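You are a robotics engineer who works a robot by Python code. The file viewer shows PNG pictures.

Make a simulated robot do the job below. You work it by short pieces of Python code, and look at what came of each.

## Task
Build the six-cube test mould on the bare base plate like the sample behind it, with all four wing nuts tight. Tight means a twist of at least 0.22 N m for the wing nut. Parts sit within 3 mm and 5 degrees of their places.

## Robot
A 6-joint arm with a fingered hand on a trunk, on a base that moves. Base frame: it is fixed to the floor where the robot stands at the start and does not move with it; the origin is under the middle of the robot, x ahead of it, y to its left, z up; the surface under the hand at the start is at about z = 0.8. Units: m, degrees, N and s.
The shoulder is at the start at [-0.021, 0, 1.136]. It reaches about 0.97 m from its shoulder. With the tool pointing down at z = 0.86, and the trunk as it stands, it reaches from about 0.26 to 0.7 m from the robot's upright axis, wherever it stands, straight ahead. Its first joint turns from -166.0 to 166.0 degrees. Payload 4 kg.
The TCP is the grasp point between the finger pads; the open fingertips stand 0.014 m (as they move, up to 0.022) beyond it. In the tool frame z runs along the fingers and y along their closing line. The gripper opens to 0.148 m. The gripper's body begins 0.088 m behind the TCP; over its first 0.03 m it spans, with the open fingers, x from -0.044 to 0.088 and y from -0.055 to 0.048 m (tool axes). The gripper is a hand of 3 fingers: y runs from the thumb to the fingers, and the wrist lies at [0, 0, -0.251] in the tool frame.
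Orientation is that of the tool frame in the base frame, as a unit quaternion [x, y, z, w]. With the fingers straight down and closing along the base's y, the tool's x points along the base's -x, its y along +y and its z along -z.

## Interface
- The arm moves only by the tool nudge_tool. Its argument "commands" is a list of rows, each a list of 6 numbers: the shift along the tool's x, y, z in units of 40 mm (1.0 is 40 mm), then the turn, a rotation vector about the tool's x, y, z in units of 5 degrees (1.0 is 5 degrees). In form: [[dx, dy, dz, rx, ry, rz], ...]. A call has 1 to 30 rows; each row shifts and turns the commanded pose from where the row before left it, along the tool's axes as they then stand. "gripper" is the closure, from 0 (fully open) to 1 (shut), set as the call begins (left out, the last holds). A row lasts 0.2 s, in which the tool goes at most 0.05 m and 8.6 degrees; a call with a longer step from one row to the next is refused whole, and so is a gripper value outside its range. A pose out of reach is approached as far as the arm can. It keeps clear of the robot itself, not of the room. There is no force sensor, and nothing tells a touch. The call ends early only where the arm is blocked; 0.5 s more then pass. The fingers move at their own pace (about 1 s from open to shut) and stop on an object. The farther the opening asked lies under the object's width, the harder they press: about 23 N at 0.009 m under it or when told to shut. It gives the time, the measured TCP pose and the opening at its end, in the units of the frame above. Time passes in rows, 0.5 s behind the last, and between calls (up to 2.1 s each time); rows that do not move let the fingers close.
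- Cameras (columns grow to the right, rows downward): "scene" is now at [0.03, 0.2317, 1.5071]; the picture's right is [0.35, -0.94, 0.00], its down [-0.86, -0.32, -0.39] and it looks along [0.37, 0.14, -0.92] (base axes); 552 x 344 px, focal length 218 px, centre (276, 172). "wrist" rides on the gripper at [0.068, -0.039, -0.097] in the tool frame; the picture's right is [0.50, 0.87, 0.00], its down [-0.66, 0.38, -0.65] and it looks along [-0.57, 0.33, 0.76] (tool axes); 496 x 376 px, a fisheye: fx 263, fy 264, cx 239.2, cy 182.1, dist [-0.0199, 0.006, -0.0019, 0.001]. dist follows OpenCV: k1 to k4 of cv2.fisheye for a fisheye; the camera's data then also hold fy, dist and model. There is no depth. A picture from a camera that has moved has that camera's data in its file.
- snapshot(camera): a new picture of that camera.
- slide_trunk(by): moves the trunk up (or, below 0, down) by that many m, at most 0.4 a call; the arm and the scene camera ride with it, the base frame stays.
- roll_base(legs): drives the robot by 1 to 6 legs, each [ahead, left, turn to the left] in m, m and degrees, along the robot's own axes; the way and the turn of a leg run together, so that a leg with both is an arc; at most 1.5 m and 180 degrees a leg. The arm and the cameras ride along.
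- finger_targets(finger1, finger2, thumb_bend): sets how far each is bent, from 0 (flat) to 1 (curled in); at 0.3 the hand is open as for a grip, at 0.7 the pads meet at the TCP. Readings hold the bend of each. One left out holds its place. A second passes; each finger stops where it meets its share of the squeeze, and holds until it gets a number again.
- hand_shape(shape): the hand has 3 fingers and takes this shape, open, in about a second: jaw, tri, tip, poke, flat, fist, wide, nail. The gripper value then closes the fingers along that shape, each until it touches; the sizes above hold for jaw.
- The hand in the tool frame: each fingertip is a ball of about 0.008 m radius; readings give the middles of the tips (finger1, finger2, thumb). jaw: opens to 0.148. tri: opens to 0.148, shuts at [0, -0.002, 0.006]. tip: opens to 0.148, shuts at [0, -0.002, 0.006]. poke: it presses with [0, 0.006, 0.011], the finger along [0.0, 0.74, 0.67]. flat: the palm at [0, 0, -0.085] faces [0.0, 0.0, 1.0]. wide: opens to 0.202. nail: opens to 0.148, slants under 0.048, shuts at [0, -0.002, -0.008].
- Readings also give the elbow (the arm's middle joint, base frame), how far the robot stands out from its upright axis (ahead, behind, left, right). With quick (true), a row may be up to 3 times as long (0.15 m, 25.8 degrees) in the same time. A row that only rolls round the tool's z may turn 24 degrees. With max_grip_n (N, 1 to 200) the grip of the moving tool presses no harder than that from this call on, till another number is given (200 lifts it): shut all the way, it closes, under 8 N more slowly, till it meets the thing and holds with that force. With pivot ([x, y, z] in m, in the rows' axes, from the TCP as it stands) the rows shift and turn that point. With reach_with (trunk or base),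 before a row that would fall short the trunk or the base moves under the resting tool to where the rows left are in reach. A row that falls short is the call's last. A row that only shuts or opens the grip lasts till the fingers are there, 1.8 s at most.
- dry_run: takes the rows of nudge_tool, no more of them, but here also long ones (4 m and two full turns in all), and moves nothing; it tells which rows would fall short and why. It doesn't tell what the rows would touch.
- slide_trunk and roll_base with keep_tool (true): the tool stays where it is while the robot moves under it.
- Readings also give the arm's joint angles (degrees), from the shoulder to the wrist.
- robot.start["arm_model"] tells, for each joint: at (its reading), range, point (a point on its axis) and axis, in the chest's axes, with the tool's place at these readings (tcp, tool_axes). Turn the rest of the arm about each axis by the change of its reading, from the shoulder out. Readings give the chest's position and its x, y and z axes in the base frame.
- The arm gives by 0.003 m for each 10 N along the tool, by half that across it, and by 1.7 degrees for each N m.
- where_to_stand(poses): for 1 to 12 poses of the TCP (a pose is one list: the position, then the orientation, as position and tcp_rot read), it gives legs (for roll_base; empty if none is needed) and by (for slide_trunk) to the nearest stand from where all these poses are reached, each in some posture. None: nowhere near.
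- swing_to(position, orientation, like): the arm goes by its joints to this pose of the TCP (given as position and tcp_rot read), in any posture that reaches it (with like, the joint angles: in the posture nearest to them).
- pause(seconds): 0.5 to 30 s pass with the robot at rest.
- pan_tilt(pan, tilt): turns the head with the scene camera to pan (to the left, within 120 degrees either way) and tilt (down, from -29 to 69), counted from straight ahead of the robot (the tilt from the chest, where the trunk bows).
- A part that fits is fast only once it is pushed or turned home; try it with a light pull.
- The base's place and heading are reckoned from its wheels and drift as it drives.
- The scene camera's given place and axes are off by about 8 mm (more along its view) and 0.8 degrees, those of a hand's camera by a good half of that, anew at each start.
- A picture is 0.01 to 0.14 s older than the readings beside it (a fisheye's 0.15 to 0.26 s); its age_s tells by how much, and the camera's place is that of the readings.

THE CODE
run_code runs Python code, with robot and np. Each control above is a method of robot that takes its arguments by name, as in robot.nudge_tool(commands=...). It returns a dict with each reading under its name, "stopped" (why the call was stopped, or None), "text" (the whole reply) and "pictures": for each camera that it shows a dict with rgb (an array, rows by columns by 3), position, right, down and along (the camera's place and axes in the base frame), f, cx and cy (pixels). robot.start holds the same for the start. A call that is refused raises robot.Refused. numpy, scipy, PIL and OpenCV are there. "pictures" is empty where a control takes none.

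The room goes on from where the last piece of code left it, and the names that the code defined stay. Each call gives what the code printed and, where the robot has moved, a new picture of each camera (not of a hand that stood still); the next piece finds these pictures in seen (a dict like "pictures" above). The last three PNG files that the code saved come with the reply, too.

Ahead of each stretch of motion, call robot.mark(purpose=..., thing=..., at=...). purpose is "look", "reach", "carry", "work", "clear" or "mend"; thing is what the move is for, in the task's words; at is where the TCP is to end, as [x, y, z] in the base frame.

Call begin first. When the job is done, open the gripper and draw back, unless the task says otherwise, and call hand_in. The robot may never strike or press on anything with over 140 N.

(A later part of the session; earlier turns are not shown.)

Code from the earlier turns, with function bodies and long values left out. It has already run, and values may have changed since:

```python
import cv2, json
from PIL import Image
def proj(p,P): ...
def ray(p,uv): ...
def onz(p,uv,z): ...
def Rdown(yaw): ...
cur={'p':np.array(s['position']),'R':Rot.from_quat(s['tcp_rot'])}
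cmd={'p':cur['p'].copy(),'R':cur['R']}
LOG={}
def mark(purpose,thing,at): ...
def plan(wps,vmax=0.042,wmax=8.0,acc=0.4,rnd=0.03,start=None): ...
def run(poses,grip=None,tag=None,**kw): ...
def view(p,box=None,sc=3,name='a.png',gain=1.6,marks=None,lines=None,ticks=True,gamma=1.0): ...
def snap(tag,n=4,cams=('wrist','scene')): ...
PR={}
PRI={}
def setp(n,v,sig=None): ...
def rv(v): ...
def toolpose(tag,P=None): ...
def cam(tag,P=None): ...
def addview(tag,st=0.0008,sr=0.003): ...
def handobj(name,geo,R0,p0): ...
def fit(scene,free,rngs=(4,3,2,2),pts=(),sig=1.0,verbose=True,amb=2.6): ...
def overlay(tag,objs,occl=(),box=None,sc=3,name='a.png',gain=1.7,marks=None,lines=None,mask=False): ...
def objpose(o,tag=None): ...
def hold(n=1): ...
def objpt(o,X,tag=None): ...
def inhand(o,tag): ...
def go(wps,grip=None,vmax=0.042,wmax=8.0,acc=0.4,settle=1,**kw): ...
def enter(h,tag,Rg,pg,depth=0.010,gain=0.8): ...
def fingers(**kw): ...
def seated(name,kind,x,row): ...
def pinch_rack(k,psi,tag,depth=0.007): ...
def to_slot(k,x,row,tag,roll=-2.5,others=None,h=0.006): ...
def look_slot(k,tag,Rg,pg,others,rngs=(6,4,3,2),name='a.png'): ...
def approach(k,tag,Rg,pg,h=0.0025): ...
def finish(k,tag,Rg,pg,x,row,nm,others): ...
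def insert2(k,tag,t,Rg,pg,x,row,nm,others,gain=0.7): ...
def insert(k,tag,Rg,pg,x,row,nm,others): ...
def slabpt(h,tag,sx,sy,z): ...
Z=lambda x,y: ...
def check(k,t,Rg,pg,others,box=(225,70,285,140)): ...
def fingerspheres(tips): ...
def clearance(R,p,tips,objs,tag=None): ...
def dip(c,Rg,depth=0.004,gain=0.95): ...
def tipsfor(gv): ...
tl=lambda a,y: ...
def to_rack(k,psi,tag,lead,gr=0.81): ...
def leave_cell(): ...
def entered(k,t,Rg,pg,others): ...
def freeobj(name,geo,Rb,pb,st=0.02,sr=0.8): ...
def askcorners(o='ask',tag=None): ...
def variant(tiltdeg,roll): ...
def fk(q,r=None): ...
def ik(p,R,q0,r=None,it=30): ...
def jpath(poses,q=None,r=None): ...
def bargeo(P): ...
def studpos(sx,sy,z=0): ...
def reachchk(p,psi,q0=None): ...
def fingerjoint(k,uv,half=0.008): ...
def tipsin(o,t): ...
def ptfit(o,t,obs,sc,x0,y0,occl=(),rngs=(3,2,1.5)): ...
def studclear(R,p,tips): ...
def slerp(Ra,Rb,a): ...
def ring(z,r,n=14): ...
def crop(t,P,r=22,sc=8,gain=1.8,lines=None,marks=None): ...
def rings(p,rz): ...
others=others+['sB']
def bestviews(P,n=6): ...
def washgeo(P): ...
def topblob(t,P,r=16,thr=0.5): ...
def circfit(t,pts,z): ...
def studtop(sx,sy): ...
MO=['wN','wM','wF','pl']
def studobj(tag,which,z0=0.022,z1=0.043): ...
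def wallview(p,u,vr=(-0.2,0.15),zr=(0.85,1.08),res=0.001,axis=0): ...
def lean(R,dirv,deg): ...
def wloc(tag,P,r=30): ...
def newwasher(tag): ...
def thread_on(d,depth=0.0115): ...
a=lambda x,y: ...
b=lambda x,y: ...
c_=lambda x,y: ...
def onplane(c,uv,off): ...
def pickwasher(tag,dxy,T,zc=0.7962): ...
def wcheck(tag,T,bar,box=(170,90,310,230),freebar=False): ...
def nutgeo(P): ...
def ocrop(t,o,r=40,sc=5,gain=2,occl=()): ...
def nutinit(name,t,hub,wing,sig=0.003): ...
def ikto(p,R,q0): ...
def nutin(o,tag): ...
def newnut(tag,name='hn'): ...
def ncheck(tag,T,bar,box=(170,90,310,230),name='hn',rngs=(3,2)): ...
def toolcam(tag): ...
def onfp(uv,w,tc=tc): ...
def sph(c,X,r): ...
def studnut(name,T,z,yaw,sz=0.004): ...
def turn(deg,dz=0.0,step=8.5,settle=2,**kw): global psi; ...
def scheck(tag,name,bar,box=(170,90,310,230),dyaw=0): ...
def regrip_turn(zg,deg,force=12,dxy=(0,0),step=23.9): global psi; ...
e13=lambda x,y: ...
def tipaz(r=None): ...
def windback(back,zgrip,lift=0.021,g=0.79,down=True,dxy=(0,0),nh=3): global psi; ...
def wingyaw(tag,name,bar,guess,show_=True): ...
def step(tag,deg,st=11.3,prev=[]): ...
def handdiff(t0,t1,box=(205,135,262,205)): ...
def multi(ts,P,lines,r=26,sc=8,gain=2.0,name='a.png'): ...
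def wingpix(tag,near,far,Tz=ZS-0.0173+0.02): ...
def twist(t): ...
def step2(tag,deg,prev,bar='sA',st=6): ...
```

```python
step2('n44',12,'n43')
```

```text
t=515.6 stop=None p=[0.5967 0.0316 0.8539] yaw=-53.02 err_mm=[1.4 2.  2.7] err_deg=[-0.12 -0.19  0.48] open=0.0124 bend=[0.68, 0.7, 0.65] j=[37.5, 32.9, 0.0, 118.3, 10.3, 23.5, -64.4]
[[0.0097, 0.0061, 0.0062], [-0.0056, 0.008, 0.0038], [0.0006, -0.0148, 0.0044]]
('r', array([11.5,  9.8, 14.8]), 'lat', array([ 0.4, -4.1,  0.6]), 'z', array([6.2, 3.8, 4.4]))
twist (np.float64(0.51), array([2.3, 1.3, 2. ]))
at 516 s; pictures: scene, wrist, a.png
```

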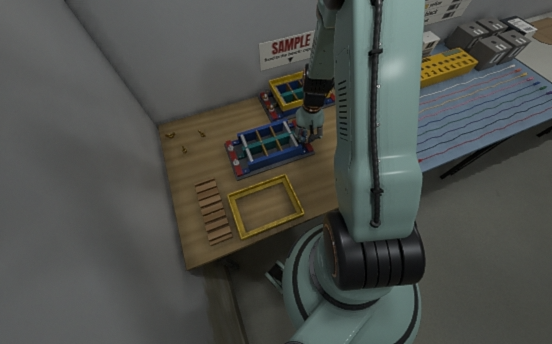

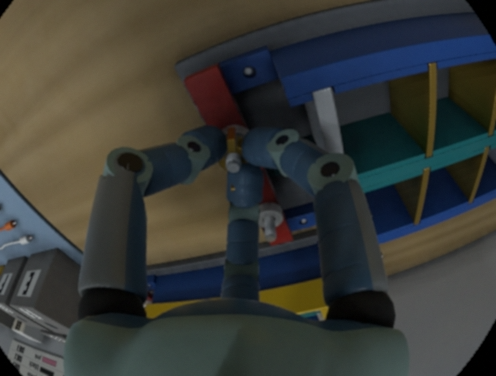

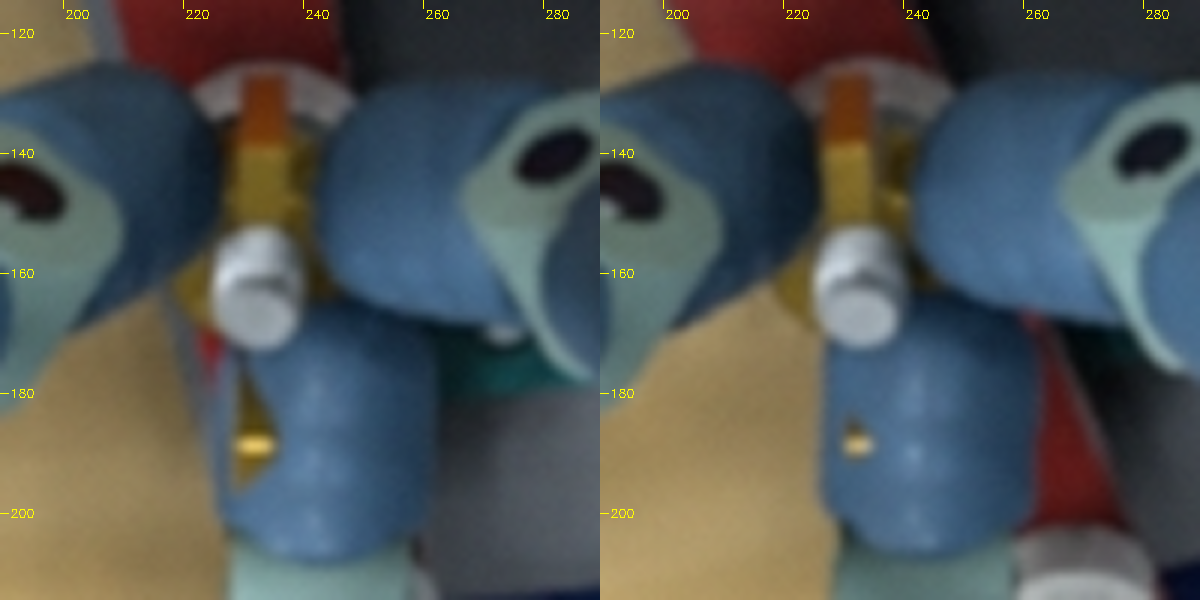

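```python
mark('clear','wing nut',cmd['p']+[0,0,0.04])
run(hold(4),grip=0.80); print(tipaz()); snap('n45')
addview('n45',st=0.001,sr=0.008); fit({'n45':(MO+['sA'],others)},['n45_'],verbose=0); print('twist',twist('n44'),twist('n45'))
def bgrot(t0,t1):
    """small rigid change of the camera between two pictures, from the background, on the planes of the bench"""
    a=LOG[t0]['wrist']['rgb'].astype(np.float32).mean(2); b=LOG[t1]['wrist']['rgb'].astype(np.float32).mean(2)
    m=np.zeros(a.shape,np.uint8); m[:120]=255; m[:300,:70]=255; m[:300,400:]=255
    yy,xx=np.mgrid[:376,:496]; m[np.hypot(xx-239,yy-182)>265]=0
    A=np.clip(a*2,0,255).astype(np.uint8); B=np.clip(b*2*a[m>0].mean()/b[m>0].mean(),0,255).astype(np.uint8)
    p=cv2.goodFeaturesToTrack(A,150,0.02,6,mask=m); q,st,er=cv2.calcOpticalFlowPyrLK(A,B,p,None,winSize=(15,15),maxLevel=2)
    p=p[st[:,0]==1,0]; q=q[st[:,0]==1,0]; c=cam(t0); X=onz(c,p.astype(float),0.83); ok=(ray(c,p.astype(float))[:,2]<-0.15); X,p,q=X[ok],p[ok],q[ok]
    from scipy.optimize import least_squares
    ctr=toolpose(t0)[1]
    f=lambda v:(proj(c,(X-ctr-v[3:]*1e-3)@rv(np.radians(v[:3]))+ctr)-proj(c,X)-(q-p)).ravel()
    r=least_squares(f,np.zeros(6),loss='soft_l1',f_scale=0.15); return r.x.round(2),len(p),np.median(np.abs(r.fun)).round(2)
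print(bgrot('n44','n45'))
Image.fromarray(np.hstack([view(cam(t),box=(190,115,290,215),sc=6,gain=2.2,name=None) for t in ['n44','n45']])).save('a.png')
```

```text
t=517.5 stop=None p=[0.5966 0.0291 0.8527] yaw=-53.38 err_mm=[ 1.3 -0.4  1.5] err_deg=[-0.06 -0.1   0.12] open=0.0315 bend=[0.62, 0.6, 0.61] j=[37.8, 32.8, 0.0, 118.4, 10.4, 23.6, -64.5]
('r', array([22.3, 24.9, 22.9]), 'lat', array([-1. , -0.2,  0.1]), 'z', array([5.6, 6.4, 5.6]))
twist (np.float64(0.51), array([2.3, 1.3, 2. ])) (np.float64(0.11), array([ 1. , -0.3,  2.7]))
(array([ 0.08, -0.15, -0.37, -1.14, -1.83,  0.35]), 48, np.float64(0.1))
at 517 s; pictures: scene, wrist, a.png
```

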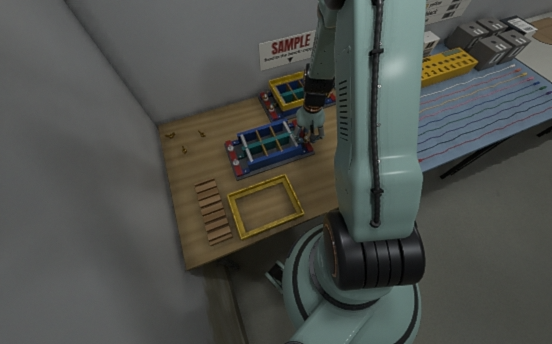

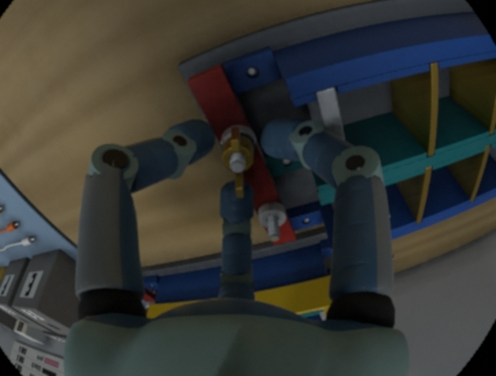

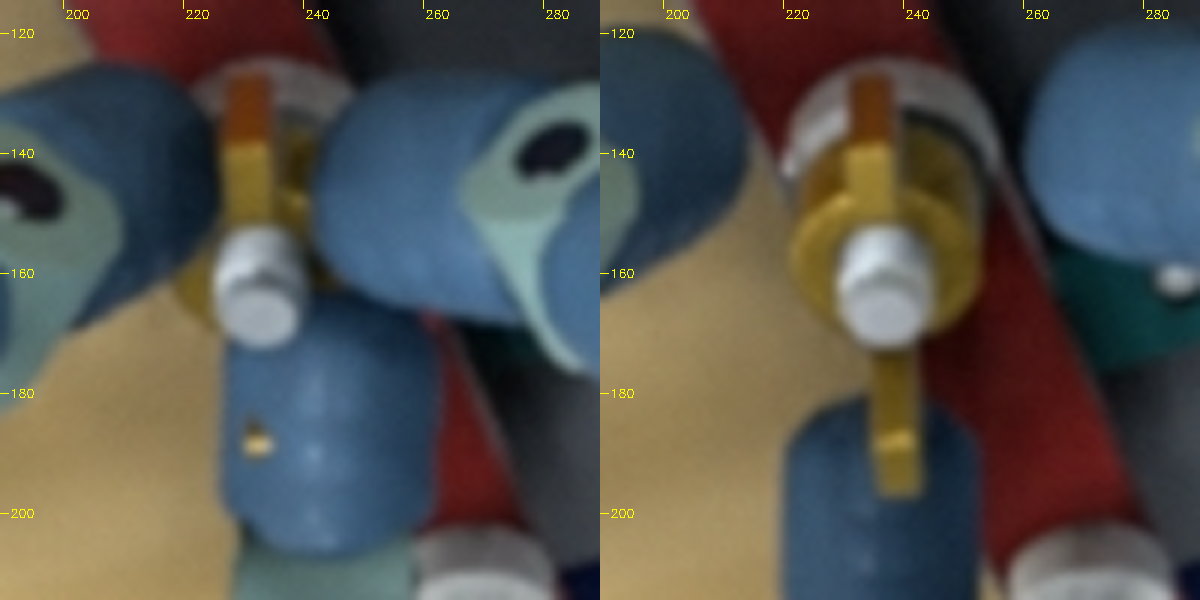

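```python
TIGHT={'RN':0.64/1.7}
N3=objpose('N3')[1]; psi=29.6; Rn=Rdown(psi); R0_=cmd['R']; p0=cmd['p'].copy()
hov=N3+Rn.apply([0,0.001,0])+[-0.0018,0.0003,0.040]
ps=plan([(p0+[0,0,0.027],R0_),(p0+[0.006,0.01,0.040],slerp(R0_,Rn,0.04)),(np.array([0.66,0.14,0.897]),slerp(R0_,Rn,0.4)),(np.array([0.75,0.30,0.89]),slerp(R0_,Rn,0.88)),(hov+[-0.006,-0.01,0.018],Rn),(hov,Rn)],vmax=0.04,wmax=8.2,acc=0.33)
print(np.array([p for p,_ in ps]).round(3)); print(jpath(ps)[::3].round(1))
run(ps[:2])
mark('reach','wing nut',N3+[0,0,0.0145])
run(ps[2:]+[ps[-1]]*2,grip=0.75,max_grip_n=10); print(cur['r']['fingertips'])
def nuthover(tag,name):
    snap(tag); addview(tag)
    for k in 'uva': PRI[name+'_'+k]=(PR[name+'_'+k],0.004 if k!='a' else 0.15)
    fit({tag:([name],[])},[name+'_'],rngs=(6,4,3,2),amb=1.5)
    overlay(tag,[name],box=(160,70,320,210),sc=5,gain=2)
    return nutin(name,tag)
pr,e=nuthover('m11','N3')
```

```text
[[0.595 0.03  0.864]
 [0.599 0.036 0.886]
 [0.614 0.061 0.892]
 [0.629 0.087 0.894]
 [0.645 0.114 0.895]
 [0.66  0.14  0.897]
 [0.678 0.171 0.896]
 [0.695 0.203 0.894]
 [0.713 0.234 0.893]
 [0.731 0.266 0.891]
 [0.748 0.297 0.89 ]
 [0.765 0.329 0.877]
 [0.781 0.36  0.864]
 [0.791 0.378 0.851]
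 [0.794 0.384 0.84 ]]
[[ 37.8  31.2   0.  118.8  10.1  24.8 -64.    0. ]
 [ 29.7  28.3   0.  115.2   6.7  30.7 -70.    0. ]
 [ 18.9  31.6   0.  106.5   3.9  35.4 -80.2   0. ]
 [  9.1  38.5   0.   92.2   1.6  42.4 -92.    0. ]
 [  1.3  50.4   0.   72.2   0.2  50.4 -99.8   0. ]]
t=518.4 stop=None p=[0.5996 0.0362 0.8899] yaw=-51.32 err_mm=[0.6 0.4 3.6] err_deg=[-0.16 -0.04  0.12] open=0.0309 bend=[0.62, 0.63, 0.61] j=[37.1, 27.9, 0.0, 118.5, 8.7, 28.1, -63.9]
t=521.5 stop=None p=[0.7926 0.3836 0.8399] yaw=29.89 err_mm=[-1.5 -0.4 -0.1] err_deg=[0.08 0.24 0.29] open=0.0388 bend=[0.6, 0.6, 0.59] j=[-0.2, 56.0, 0.0, 65.0, 0.2, 52.2, -100.4]
[[0.0228, 0.0129, 0.0059], [-0.0232, 0.0126, 0.0057], [0.0012, -0.0271, 0.0046]]
m11/N3 n=64 mad=0.30; 
N3_u=797.58(0.21), N3_v=384.33(0.20), N3_a=29.53(0.82)
N3 in hand [-2.  -2.3 39.2] yaw,pitch,roll [-0.3 -0.  -0.2]
at 522 s; pictures: scene, wrist, a.png
```

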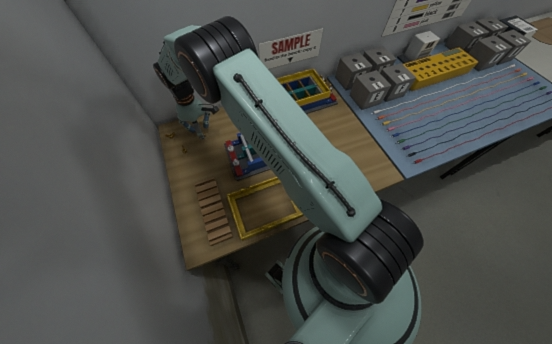

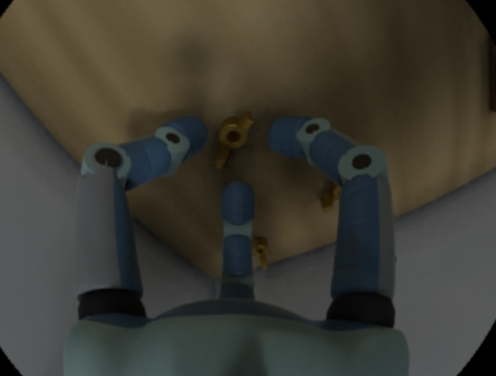

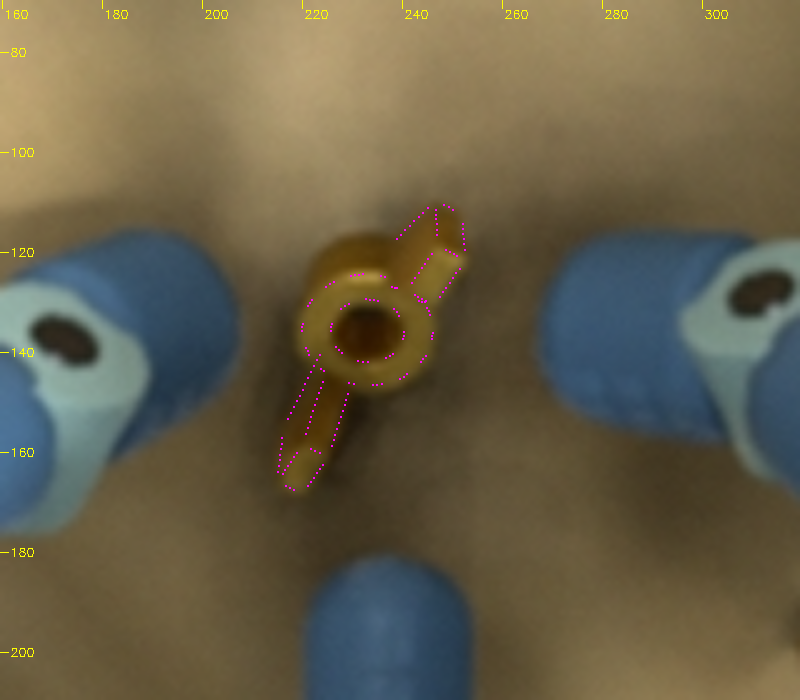

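```python
def picknut(tag,dtool,T,zc=0.8120,force=10,up=(0,0,0.028)):
    R=cmd['R']; pd=cmd['p']+R.apply([dtool[0],dtool[1],0]); pd[2]=zc
    go([(pd,R)],vmax=0.008,settle=1)
    run(hold(5),grip=1.0,max_grip_n=force); print(cur['r']['fingertips'])
    mark('carry','wing nut',T+[0,0,0.004])
    pu=pd+np.array(up)
    run(plan([(pu,R)],vmax=0.008,acc=0.5)+[(pu,R)]*2); print(cur['r']['fingertips'])
    snap(tag); addview(tag)
    handobj('hn','nut',np.diag([-1.,1,-1]),[0,0,0])
    for k,x in zip('xyz',(0,-0.001,0.0143)): setp('hn_t'+k,x,0.001); setp('hn_r'+k,0,0.1)
    fit({tag:(['hn'],[])},['hn_'],rngs=(6,4,3,2),amb=1.5)
    nutin('hn',tag); tipsin('hn',tag)
    overlay(tag,['hn'],box=(185,105,295,215),sc=8,gain=2.4)
T=studtop(1,1)
picknut('m12',(-0.0015,-0.0013),T)
```

```text
t=523.0 stop=None p=[0.7946 0.3844 0.8156] yaw=29.78 err_mm=[-1.4  0.8  3.6] err_deg=[0.23 0.04 0.18] open=0.0390 bend=[0.6, 0.6, 0.59] j=[-0.1, 58.8, 0.0, 63.7, 0.2, 50.7, -100.5]
t=524.5 stop=None p=[0.7944 0.3848 0.8155] yaw=29.78 err_mm=[-1.7  1.2  3.5] err_deg=[0.1  0.13 0.18] open=0.0149 bend=[0.67, 0.65, 0.65] j=[-0.2, 58.7, 0.0, 63.7, 0.2, 50.8, -100.5]
[[0.0118, 0.0073, 0.006], [-0.0144, 0.0084, 0.0061], [0.0001, -0.0178, 0.0055]]
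t=526.1 stop=None p=[0.7948 0.384  0.8411] yaw=29.78 err_mm=[-1.2  0.4  1.1] err_deg=[0.1  0.13 0.18] open=0.0148 bend=[0.69, 0.67, 0.65] j=[-0.2, 56.1, 0.0, 64.5, 0.2, 52.6, -100.4]
[[0.0083, 0.0058, 0.004], [-0.0122, 0.0077, 0.0061], [0.0006, -0.0153, 0.0059]]
m12/hn n=47 mad=0.64; 
hn_tx=-0.86(0.69), hn_rx=1.36(2.19), hn_ty=-1.27(0.66), hn_ry=5.44(2.02), hn_tz=13.60(0.78), hn_rz=-1.08(0.79)
hn in hand [-0.9 -1.3 13.6] yaw,pitch,roll [ 1.   5.4 -1.3]
tips in object frame [array([-9.9,  7. ,  8.9]), array([10.7,  8.6,  8.8]), array([ -2.4, -14.2,   7.2])]
at 526 s; pictures: scene, wrist, a.png
```

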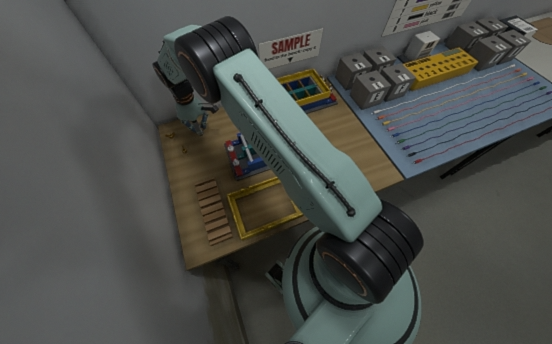

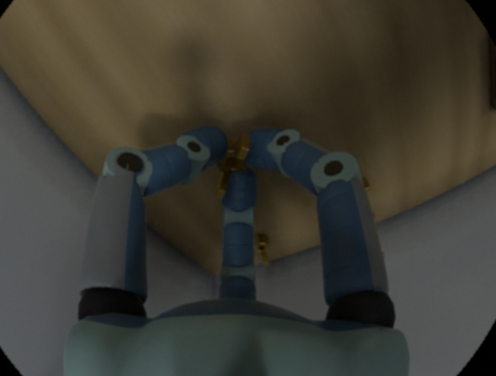

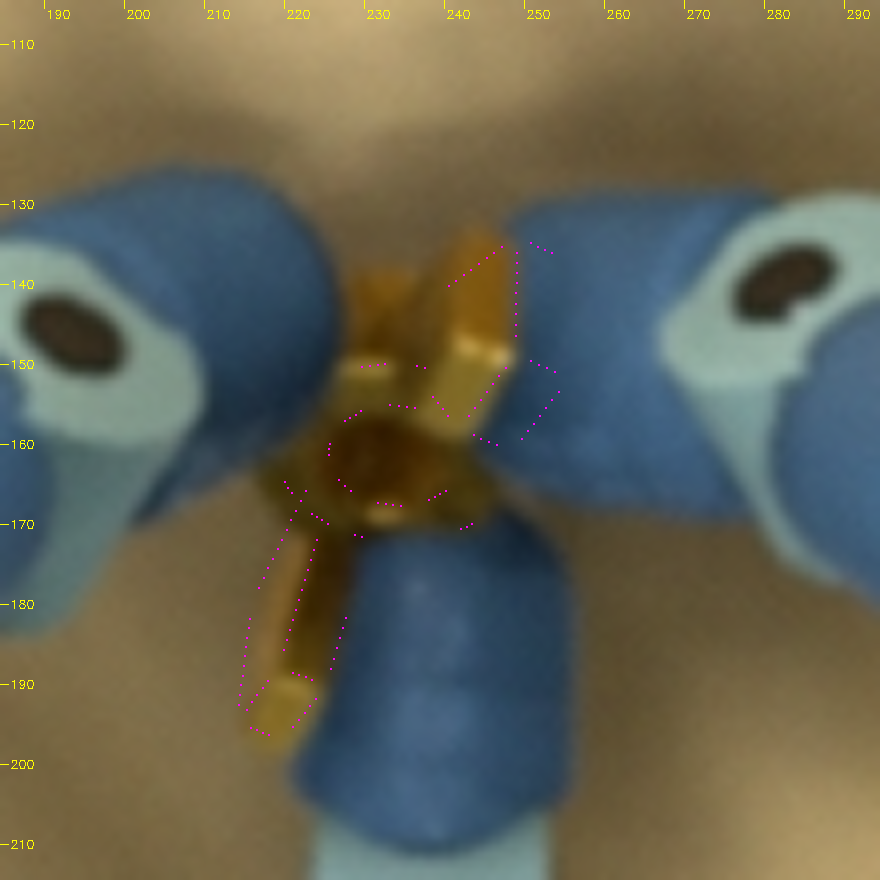

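```python
def nutpts(name,tag,obs):
    X={'no':(-0.019,0,0.02),'ni':(-0.0123,0,0.02),'fi':(0.0123,0,0.02),'fo':(0.019,0,0.02),'b':(0,0,0.0098),'nl':(-0.019,0,0.0086)}
    pts=[(tag,objpt(name,X[k],tag),np.array(uv,float),0.6) for k,uv in obs.items()]
    for i in range(3): fit({},[name+'_'],rngs=(0,),pts=pts,verbose=False)
    fit({tag:([name],[])},[name+'_'],rngs=(2,1.5),pts=pts,amb=1.5)
    nutin(name,tag); tipsin(name,tag)
    overlay(tag,[name],box=(185,105,295,215),sc=8,gain=2.4)
for k,x in zip('xyz',(-0.001,-0.001,0.0143)): setp('hn_t'+k,x,0.002); setp('hn_r'+k,0,0.15)
nutpts('hn','m12',dict(no=(245,148.3),ni=(240.3,158.3),fi=(221.3,190),fo=(218,198.5),b=(231.8,162.3),nl=(244.5,133.5)))
```

```text
m12/hn n=59 mad=0.32; pts [ 0.2 -0.3 -0.7 -0.1  0.7  0.5 -0.  -0.5 -0.7 -0.2  0.8  0.4]
hn_tx=-2.11(0.90), hn_rx=0.88(1.22), hn_ty=-2.38(0.52), hn_ry=3.82(0.86), hn_tz=13.42(1.06), hn_rz=-7.59(0.44)
hn in hand [-2.1 -2.4 13.4] yaw,pitch,roll [ 7.6  3.9 -0.6]
tips in object frame [array([-9.9,  9.4,  8.9]), array([10.8,  8.6,  8.2]), array([ -4.9, -12.5,   7.1])]
at 526 s; pictures: a.png
```

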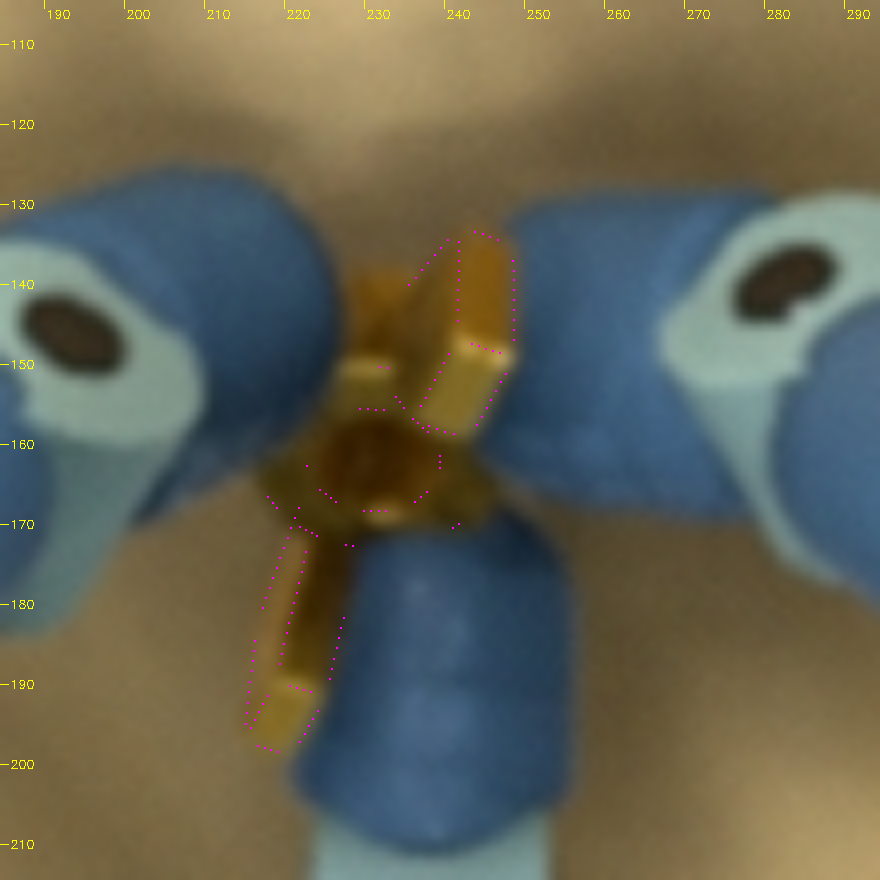

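```python
for k in 'xyz': setp('hn_t'+k,PR['hn_t'+k],0.0006); setp('hn_r'+k,PR['hn_r'+k],0.025)
Rr,pr=inhand('hn','m12'); psi=50.0; Rp=Rdown(psi); R0_=cmd['R']
tg=T+[0,0,0.004]-Rp.apply(pr)-np.array([0.0008,-0.0010,0.0028])
ps=plan([(cmd['p']+[-0.01,-0.025,0.034],slerp(R0_,Rp,0.1)),(np.array([0.745,0.27,0.895]),slerp(R0_,Rp,0.35)),(np.array([0.685,0.10,0.895]),slerp(R0_,Rp,0.85)),(tg+[0.003,0.012,0.016],Rp),(tg,Rp)],vmax=0.036,acc=0.3)
print(np.array([p for p,_ in ps]).round(3))
run(ps+[ps[-1]]*2); print(cur['r']['fingertips'])
d=ncheck('m13',T,'sA',rngs=(2,1.5))
```

```text
[[0.794 0.377 0.848]
 [0.789 0.365 0.865]
 [0.778 0.341 0.878]
 [0.763 0.31  0.886]
 [0.749 0.278 0.893]
 [0.736 0.246 0.895]
 [0.725 0.212 0.895]
 [0.713 0.179 0.895]
 [0.701 0.146 0.895]
 [0.689 0.113 0.895]
 [0.677 0.08  0.892]
 [0.666 0.051 0.888]
 [0.66  0.034 0.879]
 [0.658 0.028 0.87 ]]
t=529.4 stop=None p=[0.6576 0.0283 0.8727] yaw=50.46 err_mm=[-0.8  0.2  2.4] err_deg=[-0.15  0.07  0.46] open=0.0148 bend=[0.69, 0.67, 0.65] j=[35.9, 35.3, 0.0, 106.2, 7.2, 33.1, -162.7]
[[0.0089, 0.0058, 0.0055], [-0.0119, 0.0078, 0.0049], [0.0006, -0.0153, 0.0059]]
m13/wN n=94 mad=0.31; m13/wM n=130 mad=0.40; m13/wF n=79 mad=0.30; m13/pl n=162 mad=0.35; m13/sA n=180 mad=0.34; 
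m13/hn n=53 mad=0.55; 
nut - stud top (mm) [-1.53  0.75  4.19] axis [0.019 0.056 0.998] yaw 58.7
hn in hand [-2.  -2.2 13.4] yaw,pitch,roll [ 8.5  3.1 -0.9]
at 529 s; pictures: scene, wrist, a.png
```

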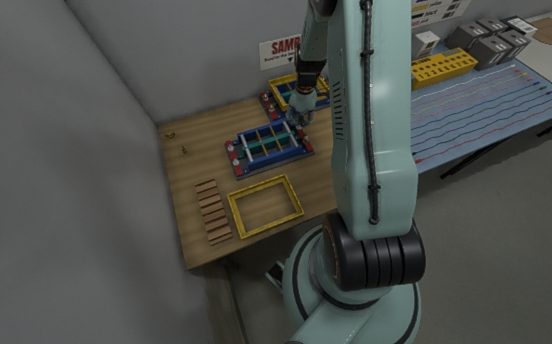

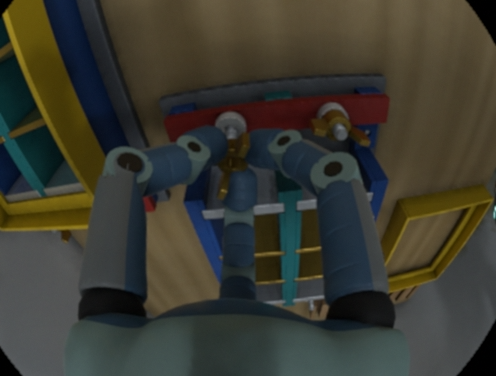

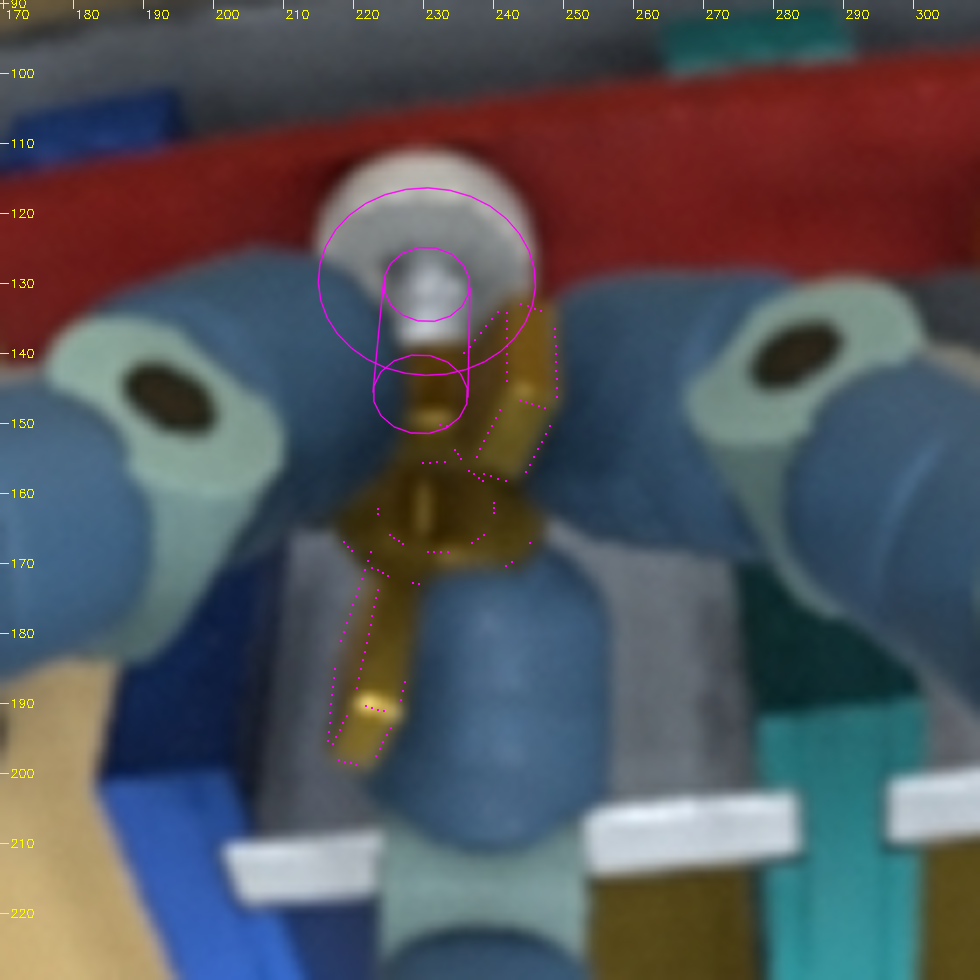

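```python
R=cmd['R']; p1=cmd['p']+[0.0014,-0.0009,-0.0030]
run([(cmd['p']*0.4+p1*0.6,R)]+[(p1,R)]*3)
d=ncheck('m14',T,'sA',rngs=(2,1.5))
```

```text
t=530.3 stop=None p=[0.6596 0.0269 0.8701] yaw=50.36 err_mm=[-0.2 -0.4  2.8] err_deg=[-0.18  0.18  0.36] open=0.0148 bend=[0.69, 0.67, 0.65] j=[35.8, 35.9, 0.0, 105.8, 7.2, 33.0, -162.7]
m14/wN n=102 mad=0.30; m14/wM n=126 mad=0.39; m14/wF n=81 mad=0.23; m14/pl n=167 mad=0.37; m14/sA n=175 mad=0.32; 
m14/hn n=56 mad=0.62; 
nut - stud top (mm) [0.16 0.1  1.24] axis [0.017 0.056 0.998] yaw 58.6
hn in hand [-2.  -2.3 13.4] yaw,pitch,roll [ 8.4  3.  -1. ]
at 530 s; pictures: scene, wrist, a.png
```

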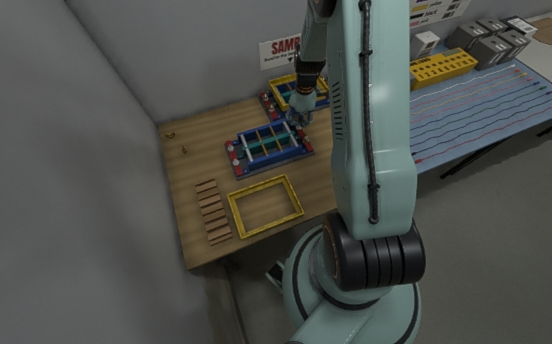

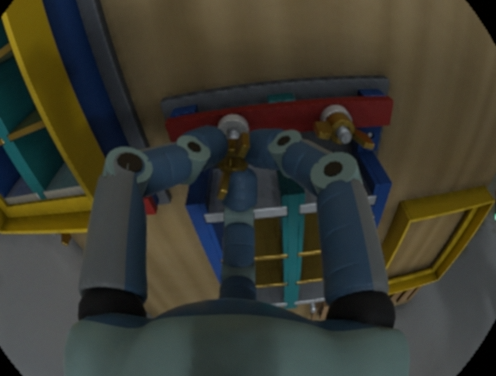

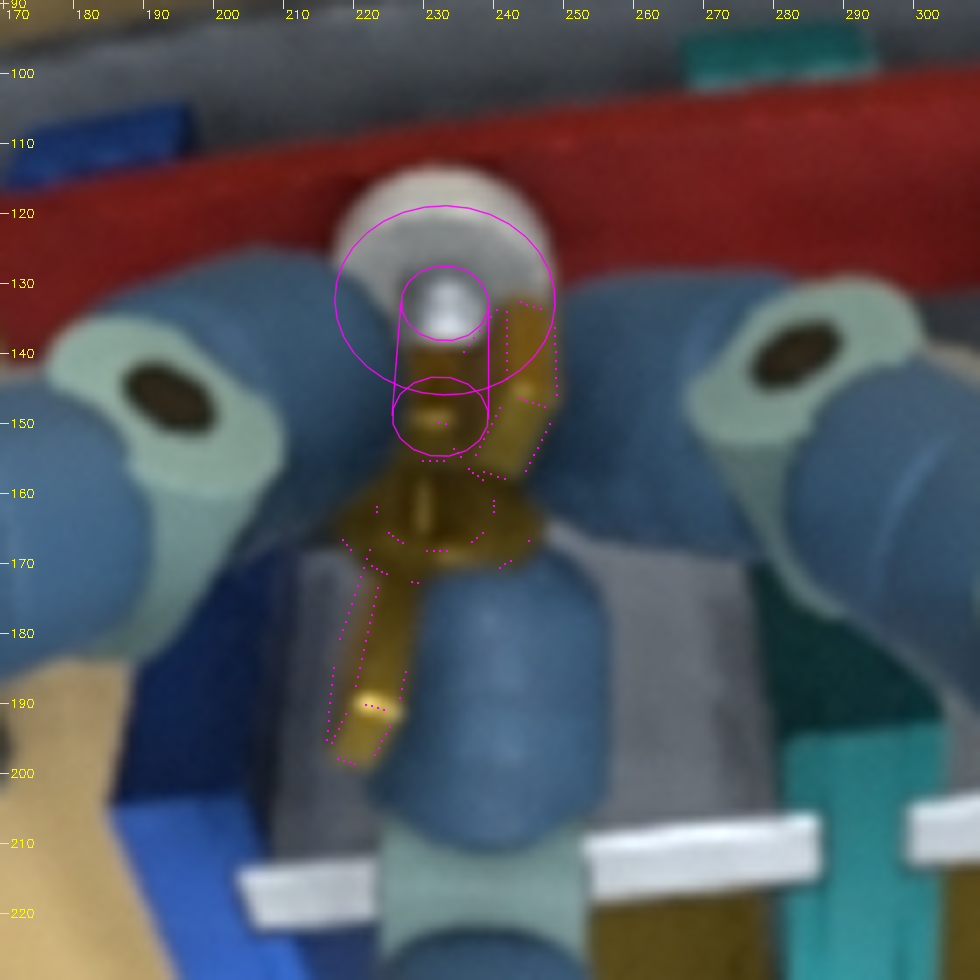

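```python
pe=cmd['p']+[0,-0.0002,-0.006]
run(plan([(pe,R)],vmax=0.002,acc=1)+[(pe,R)]*2); print(tipaz())
d=ncheck('m15',T,'sA',rngs=(2,1.5))
```

```text
t=531.6 stop=None p=[0.66   0.0265 0.8636] yaw=50.36 err_mm=[ 0.1 -0.6  2.3] err_deg=[-0.18  0.18  0.36] open=0.0148 bend=[0.69, 0.67, 0.65] j=[35.8, 36.7, 0.0, 105.7, 7.3, 32.2, -162.8]
('r', array([12. , 14.2, 15.3]), 'lat', array([ 0.1, -0.8,  0.6]), 'z', array([5. , 4.9, 5.9]))
m15/wN n=102 mad=0.38; m15/wM n=137 mad=0.45; m15/wF n=86 mad=0.20; m15/pl n=173 mad=0.43; m15/sA n=169 mad=0.25; 
m15/hn n=54 mad=0.59; 
nut - stud top (mm) [ 0.29 -0.04 -5.96] axis [0.018 0.056 0.998] yaw 58.4
hn in hand [-1.9 -2.2 13.4] yaw,pitch,roll [ 8.1  3.1 -0.9]
at 532 s; pictures: scene, wrist, a.png
```

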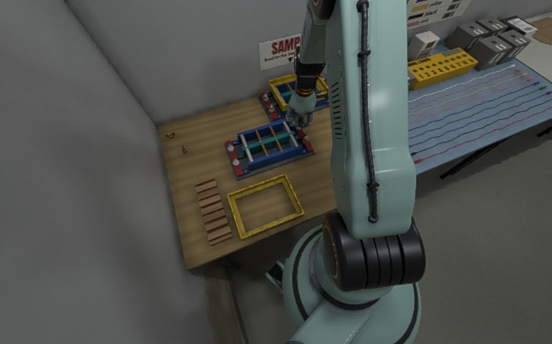

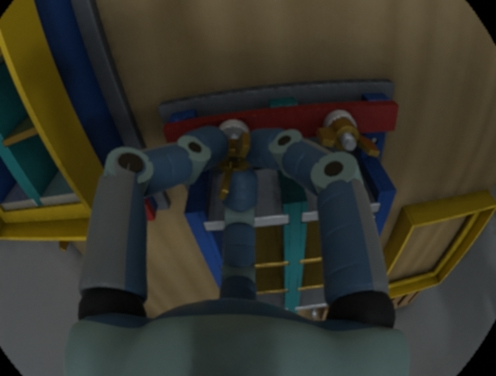

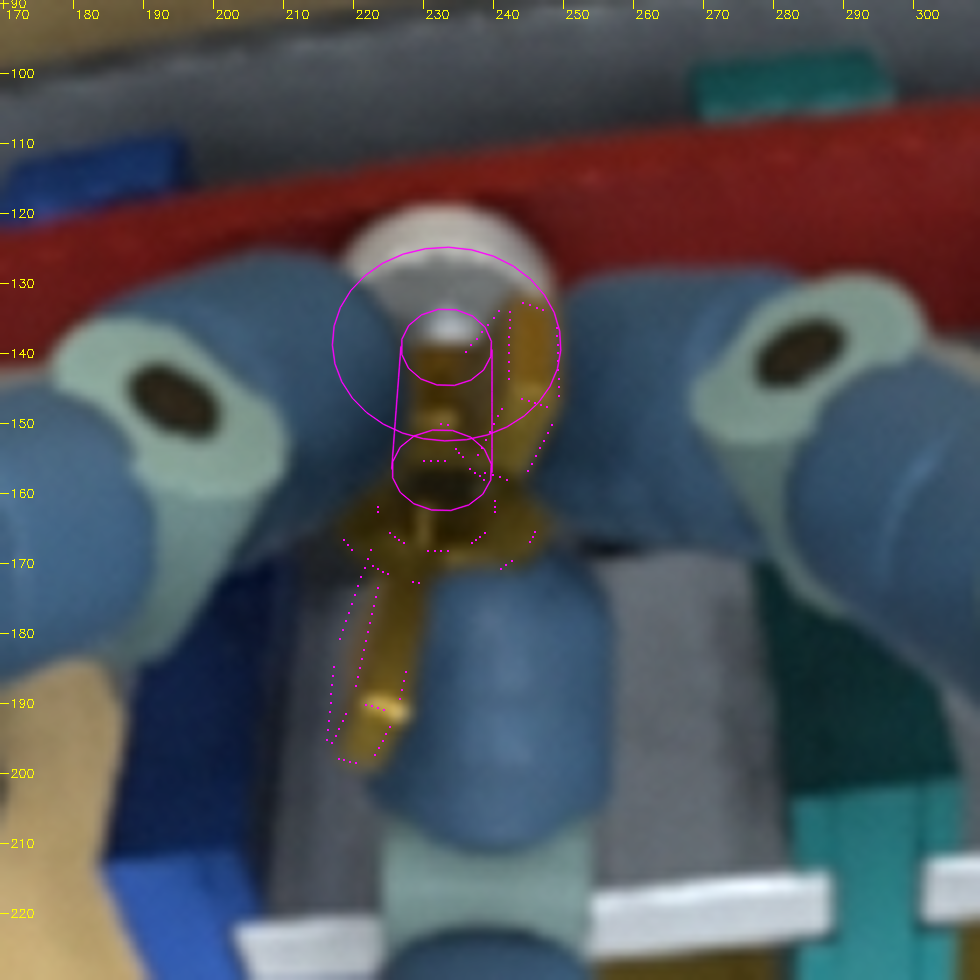

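```python
PITCH=0.0015
def firststroke(cc,deg,dz,step=17.0):
    global psi
    R=cmd['R']; pe=cmd['p']+[0,0,dz]; ps=plan([(pe,R)],vmax=0.002,acc=1)
    off=R.inv().apply(np.r_[pe[:2]-cc,0]); n=int(np.ceil(deg/step)); w=np.r_[0.5,np.ones(n)]; w=np.cumsum(w)/w.sum()
    for a in w:
        Rk=Rdown(psi-deg*a); ps.append((np.r_[cc,pe[2]-PITCH*deg*a/360]+Rk.apply(off*(1-a)),Rk))
    psi-=deg; r=run(ps+[ps[-1]]*2,quick=True,max_grip_n=12); print(tipaz())
mark('work','wing nut',T+[0,0,-0.003])
CC=np.array([0.6620,0.0279])
firststroke(CC,301,-0.0058); TOT=301
snap('m16'); addview('m16',st=0.001,sr=0.008); fit({'m16':(MO+['sA'],others)},['m16_'],verbose=0); print(twist('m16'), (toolpose('m16')[1]-T)*1000)
Image.fromarray(np.hstack([view(cam(t),box=(190,115,290,215),sc=6,gain=2.2,name=None) for t in ['n21','m16']])).save('a.png')
```

```text
t=536.9 stop=None p=[0.6611 0.0257 0.8559] yaw=109.02 err_mm=[-0.9 -2.2  1.6] err_deg=[-0.17  0.15  0.02] open=0.0145 bend=[0.68, 0.68, 0.65] j=[35.8, 37.8, 0.0, 105.1, 7.5, 31.7, 138.4]
('r', array([11.9, 12.9, 14.1]), 'lat', array([ 1.4, -1.4, -0.1]), 'z', array([4. , 5.3, 5. ]))
(np.float64(-0.01), array([ 0. , -1.8,  1.8])) [-0.3788 -1.167   0.3385]
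at 537 s; pictures: scene, wrist, a.png
```

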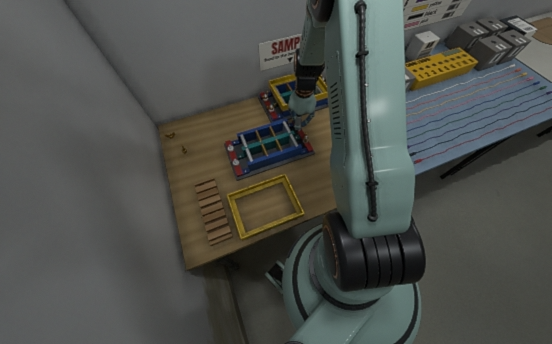

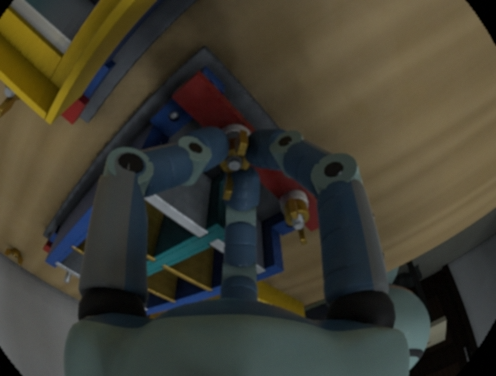

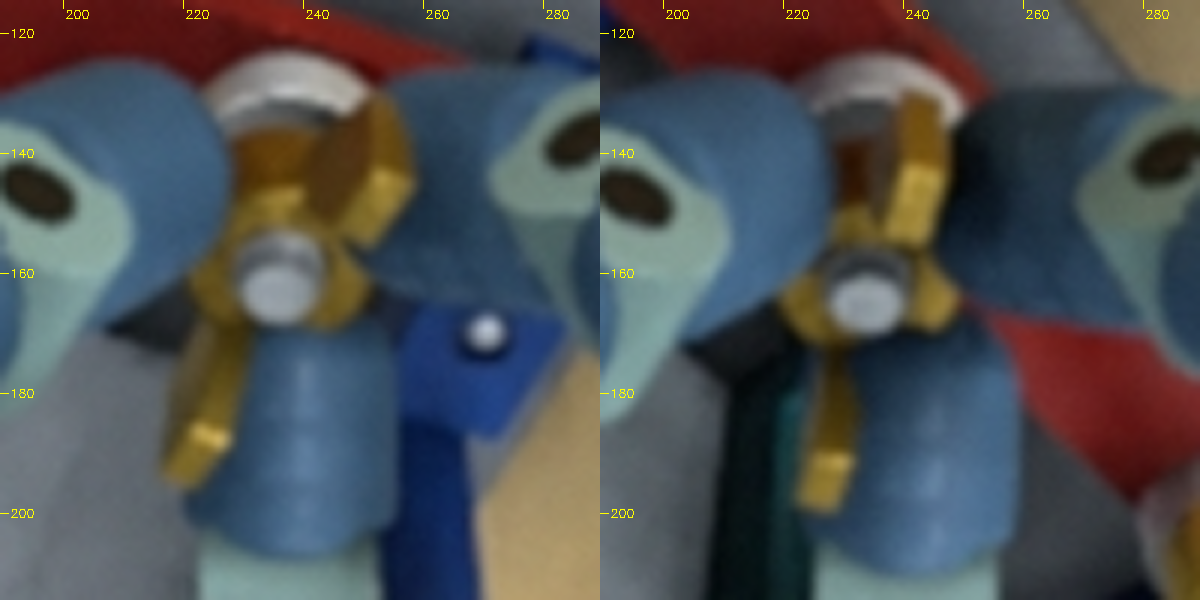

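```python
def cycle(start,end,zg,lift=0.026,g=0.785,force=12,step=23.9):
    global psi
    p0=cmd['p'].copy(); R=cmd['R']; pu=np.r_[CC,p0[2]+lift]
    ps=hold(2)+[(p0+(pu-p0)*0.5,R),(pu,R)]
    back=start-psi; n=int(np.ceil(back/23.9)); w=np.r_[0.5,np.ones(int(np.ceil(back/23.9-0.5)))]; w=np.cumsum(w)/w.sum()
    ps+=[(pu,Rdown(psi+back*a)) for a in w]; psi=start; R=Rdown(psi); pd=np.r_[CC,zg]
    ps+=[(pu,R)]+[(pu+(pd-pu)*a,R) for a in(0.35,0.75,1)]
    r=run(ps,grip=g); print(r["joints allow a turn about the tool's z of"],tipaz())
    deg=start-end; n=int(np.ceil(deg/step)); ps=hold(2)+[(pd,Rdown(psi-deg*(k+1)/n)) for k in range(n)]; psi=end
    r=run(ps+[ps[-1]]*2,grip=1.0,max_grip_n=force); print(tipaz())
def look(tag,ref,bar='sA'):
    snap(tag); addview(tag,st=0.001,sr=0.008); fit({tag:(MO+[bar],others)},[tag+'_'],verbose=0); print('twist',twist(tag),'hand - stud',((toolpose(tag)[1]-T)*1000).round(1))
    Image.fromarray(np.hstack([view(cam(t),box=(190,115,290,215),sc=6,gain=2.2,name=None) for t in [ref,tag]])).save('a.png')
cycle(57,-251,0.8542)
look('m17','n23')
```

```text
t=542.3 stop=None p=[0.6626 0.028  0.8569] yaw=57.17 err_mm=[0.6 0.1 2.7] err_deg=[0.02 0.26 0.17] open=0.0312 bend=[0.61, 0.61, 0.62] j=[35.6, 37.9, 0.0, 105.0, 7.5, 31.9, -169.6]
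[340.0, 0.0] ('r', array([23.7, 24.5, 24.5]), 'lat', array([-0.1,  0.8, -0.6]), 'z', array([6. , 5.8, 6.3]))
t=546.8 stop=None p=[0.6608 0.0293 0.8542] yaw=109.38 err_mm=[-1.2  1.4  0. ] err_deg=[-0.18  0.31  0.38] open=0.0189 bend=[0.67, 0.69, 0.64] j=[35.4, 37.9, 0.0, 105.3, 7.3, 31.5, 138.5]
('r', array([13.6, 10.8, 15.3]), 'lat', array([-0.3,  0.1, -0.7]), 'z', array([4.7, 5.1, 2.7]))
twist (np.float64(1.2), array([-1. ,  1.1,  0.1])) hand - stud [-1.5  1.7 -1.4]
at 547 s; pictures: scene, wrist, a.png
```

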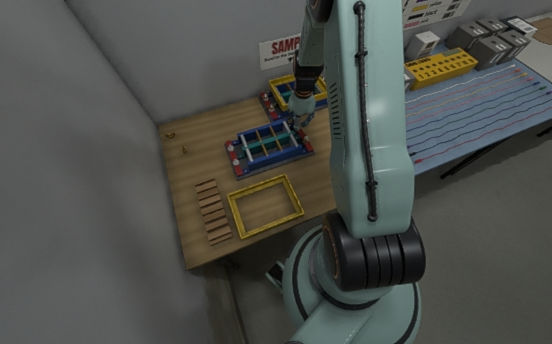

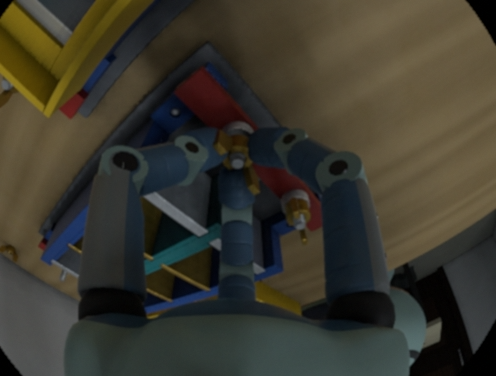

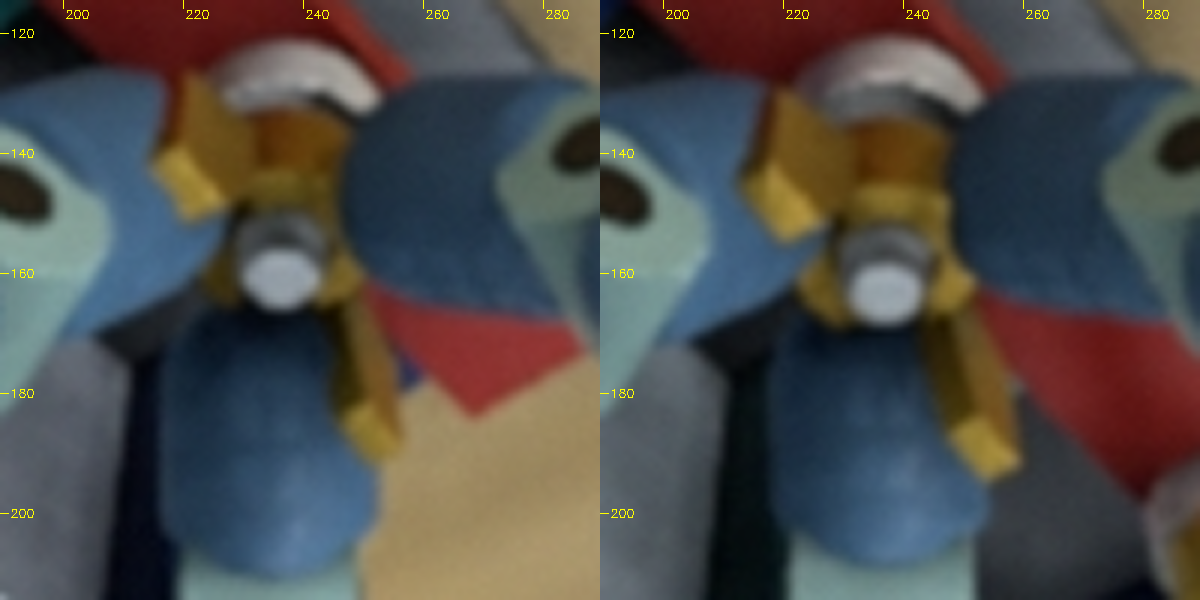

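```python
cycle(51,-251,0.8530)
look('m18','n26')
```

```text
t=552.2 stop=None p=[0.6612 0.0269 0.856 ] yaw=51.13 err_mm=[-0.8 -1.   3. ] err_deg=[0.03 0.25 0.13] open=0.0330 bend=[0.62, 0.62, 0.61] j=[35.5, 38.1, 0.0, 104.9, 7.4, 31.9, -163.5]
[330.0, -10.0] ('r', array([22.8, 23.2, 24.2]), 'lat', array([ 0.1, -0.4, -0.3]), 'z', array([6.6, 5.4, 6.7]))
t=556.7 stop=None p=[0.6638 0.0281 0.853 ] yaw=109.28 err_mm=[1.8 0.2 0. ] err_deg=[-0.01  0.16  0.28] open=0.0164 bend=[0.67, 0.67, 0.66] j=[35.5, 38.2, 0.0, 104.9, 7.9, 31.7, 138.0]
('r', array([14.4, 12.3, 12.9]), 'lat', array([-0.8,  0.4, -0.4]), 'z', array([3.7, 6.4, 3.2]))
twist (np.float64(0.3), array([1.9, 0.8, 1. ])) hand - stud [ 1.5  1.5 -1.7]
at 557 s; pictures: scene, wrist, a.png
```

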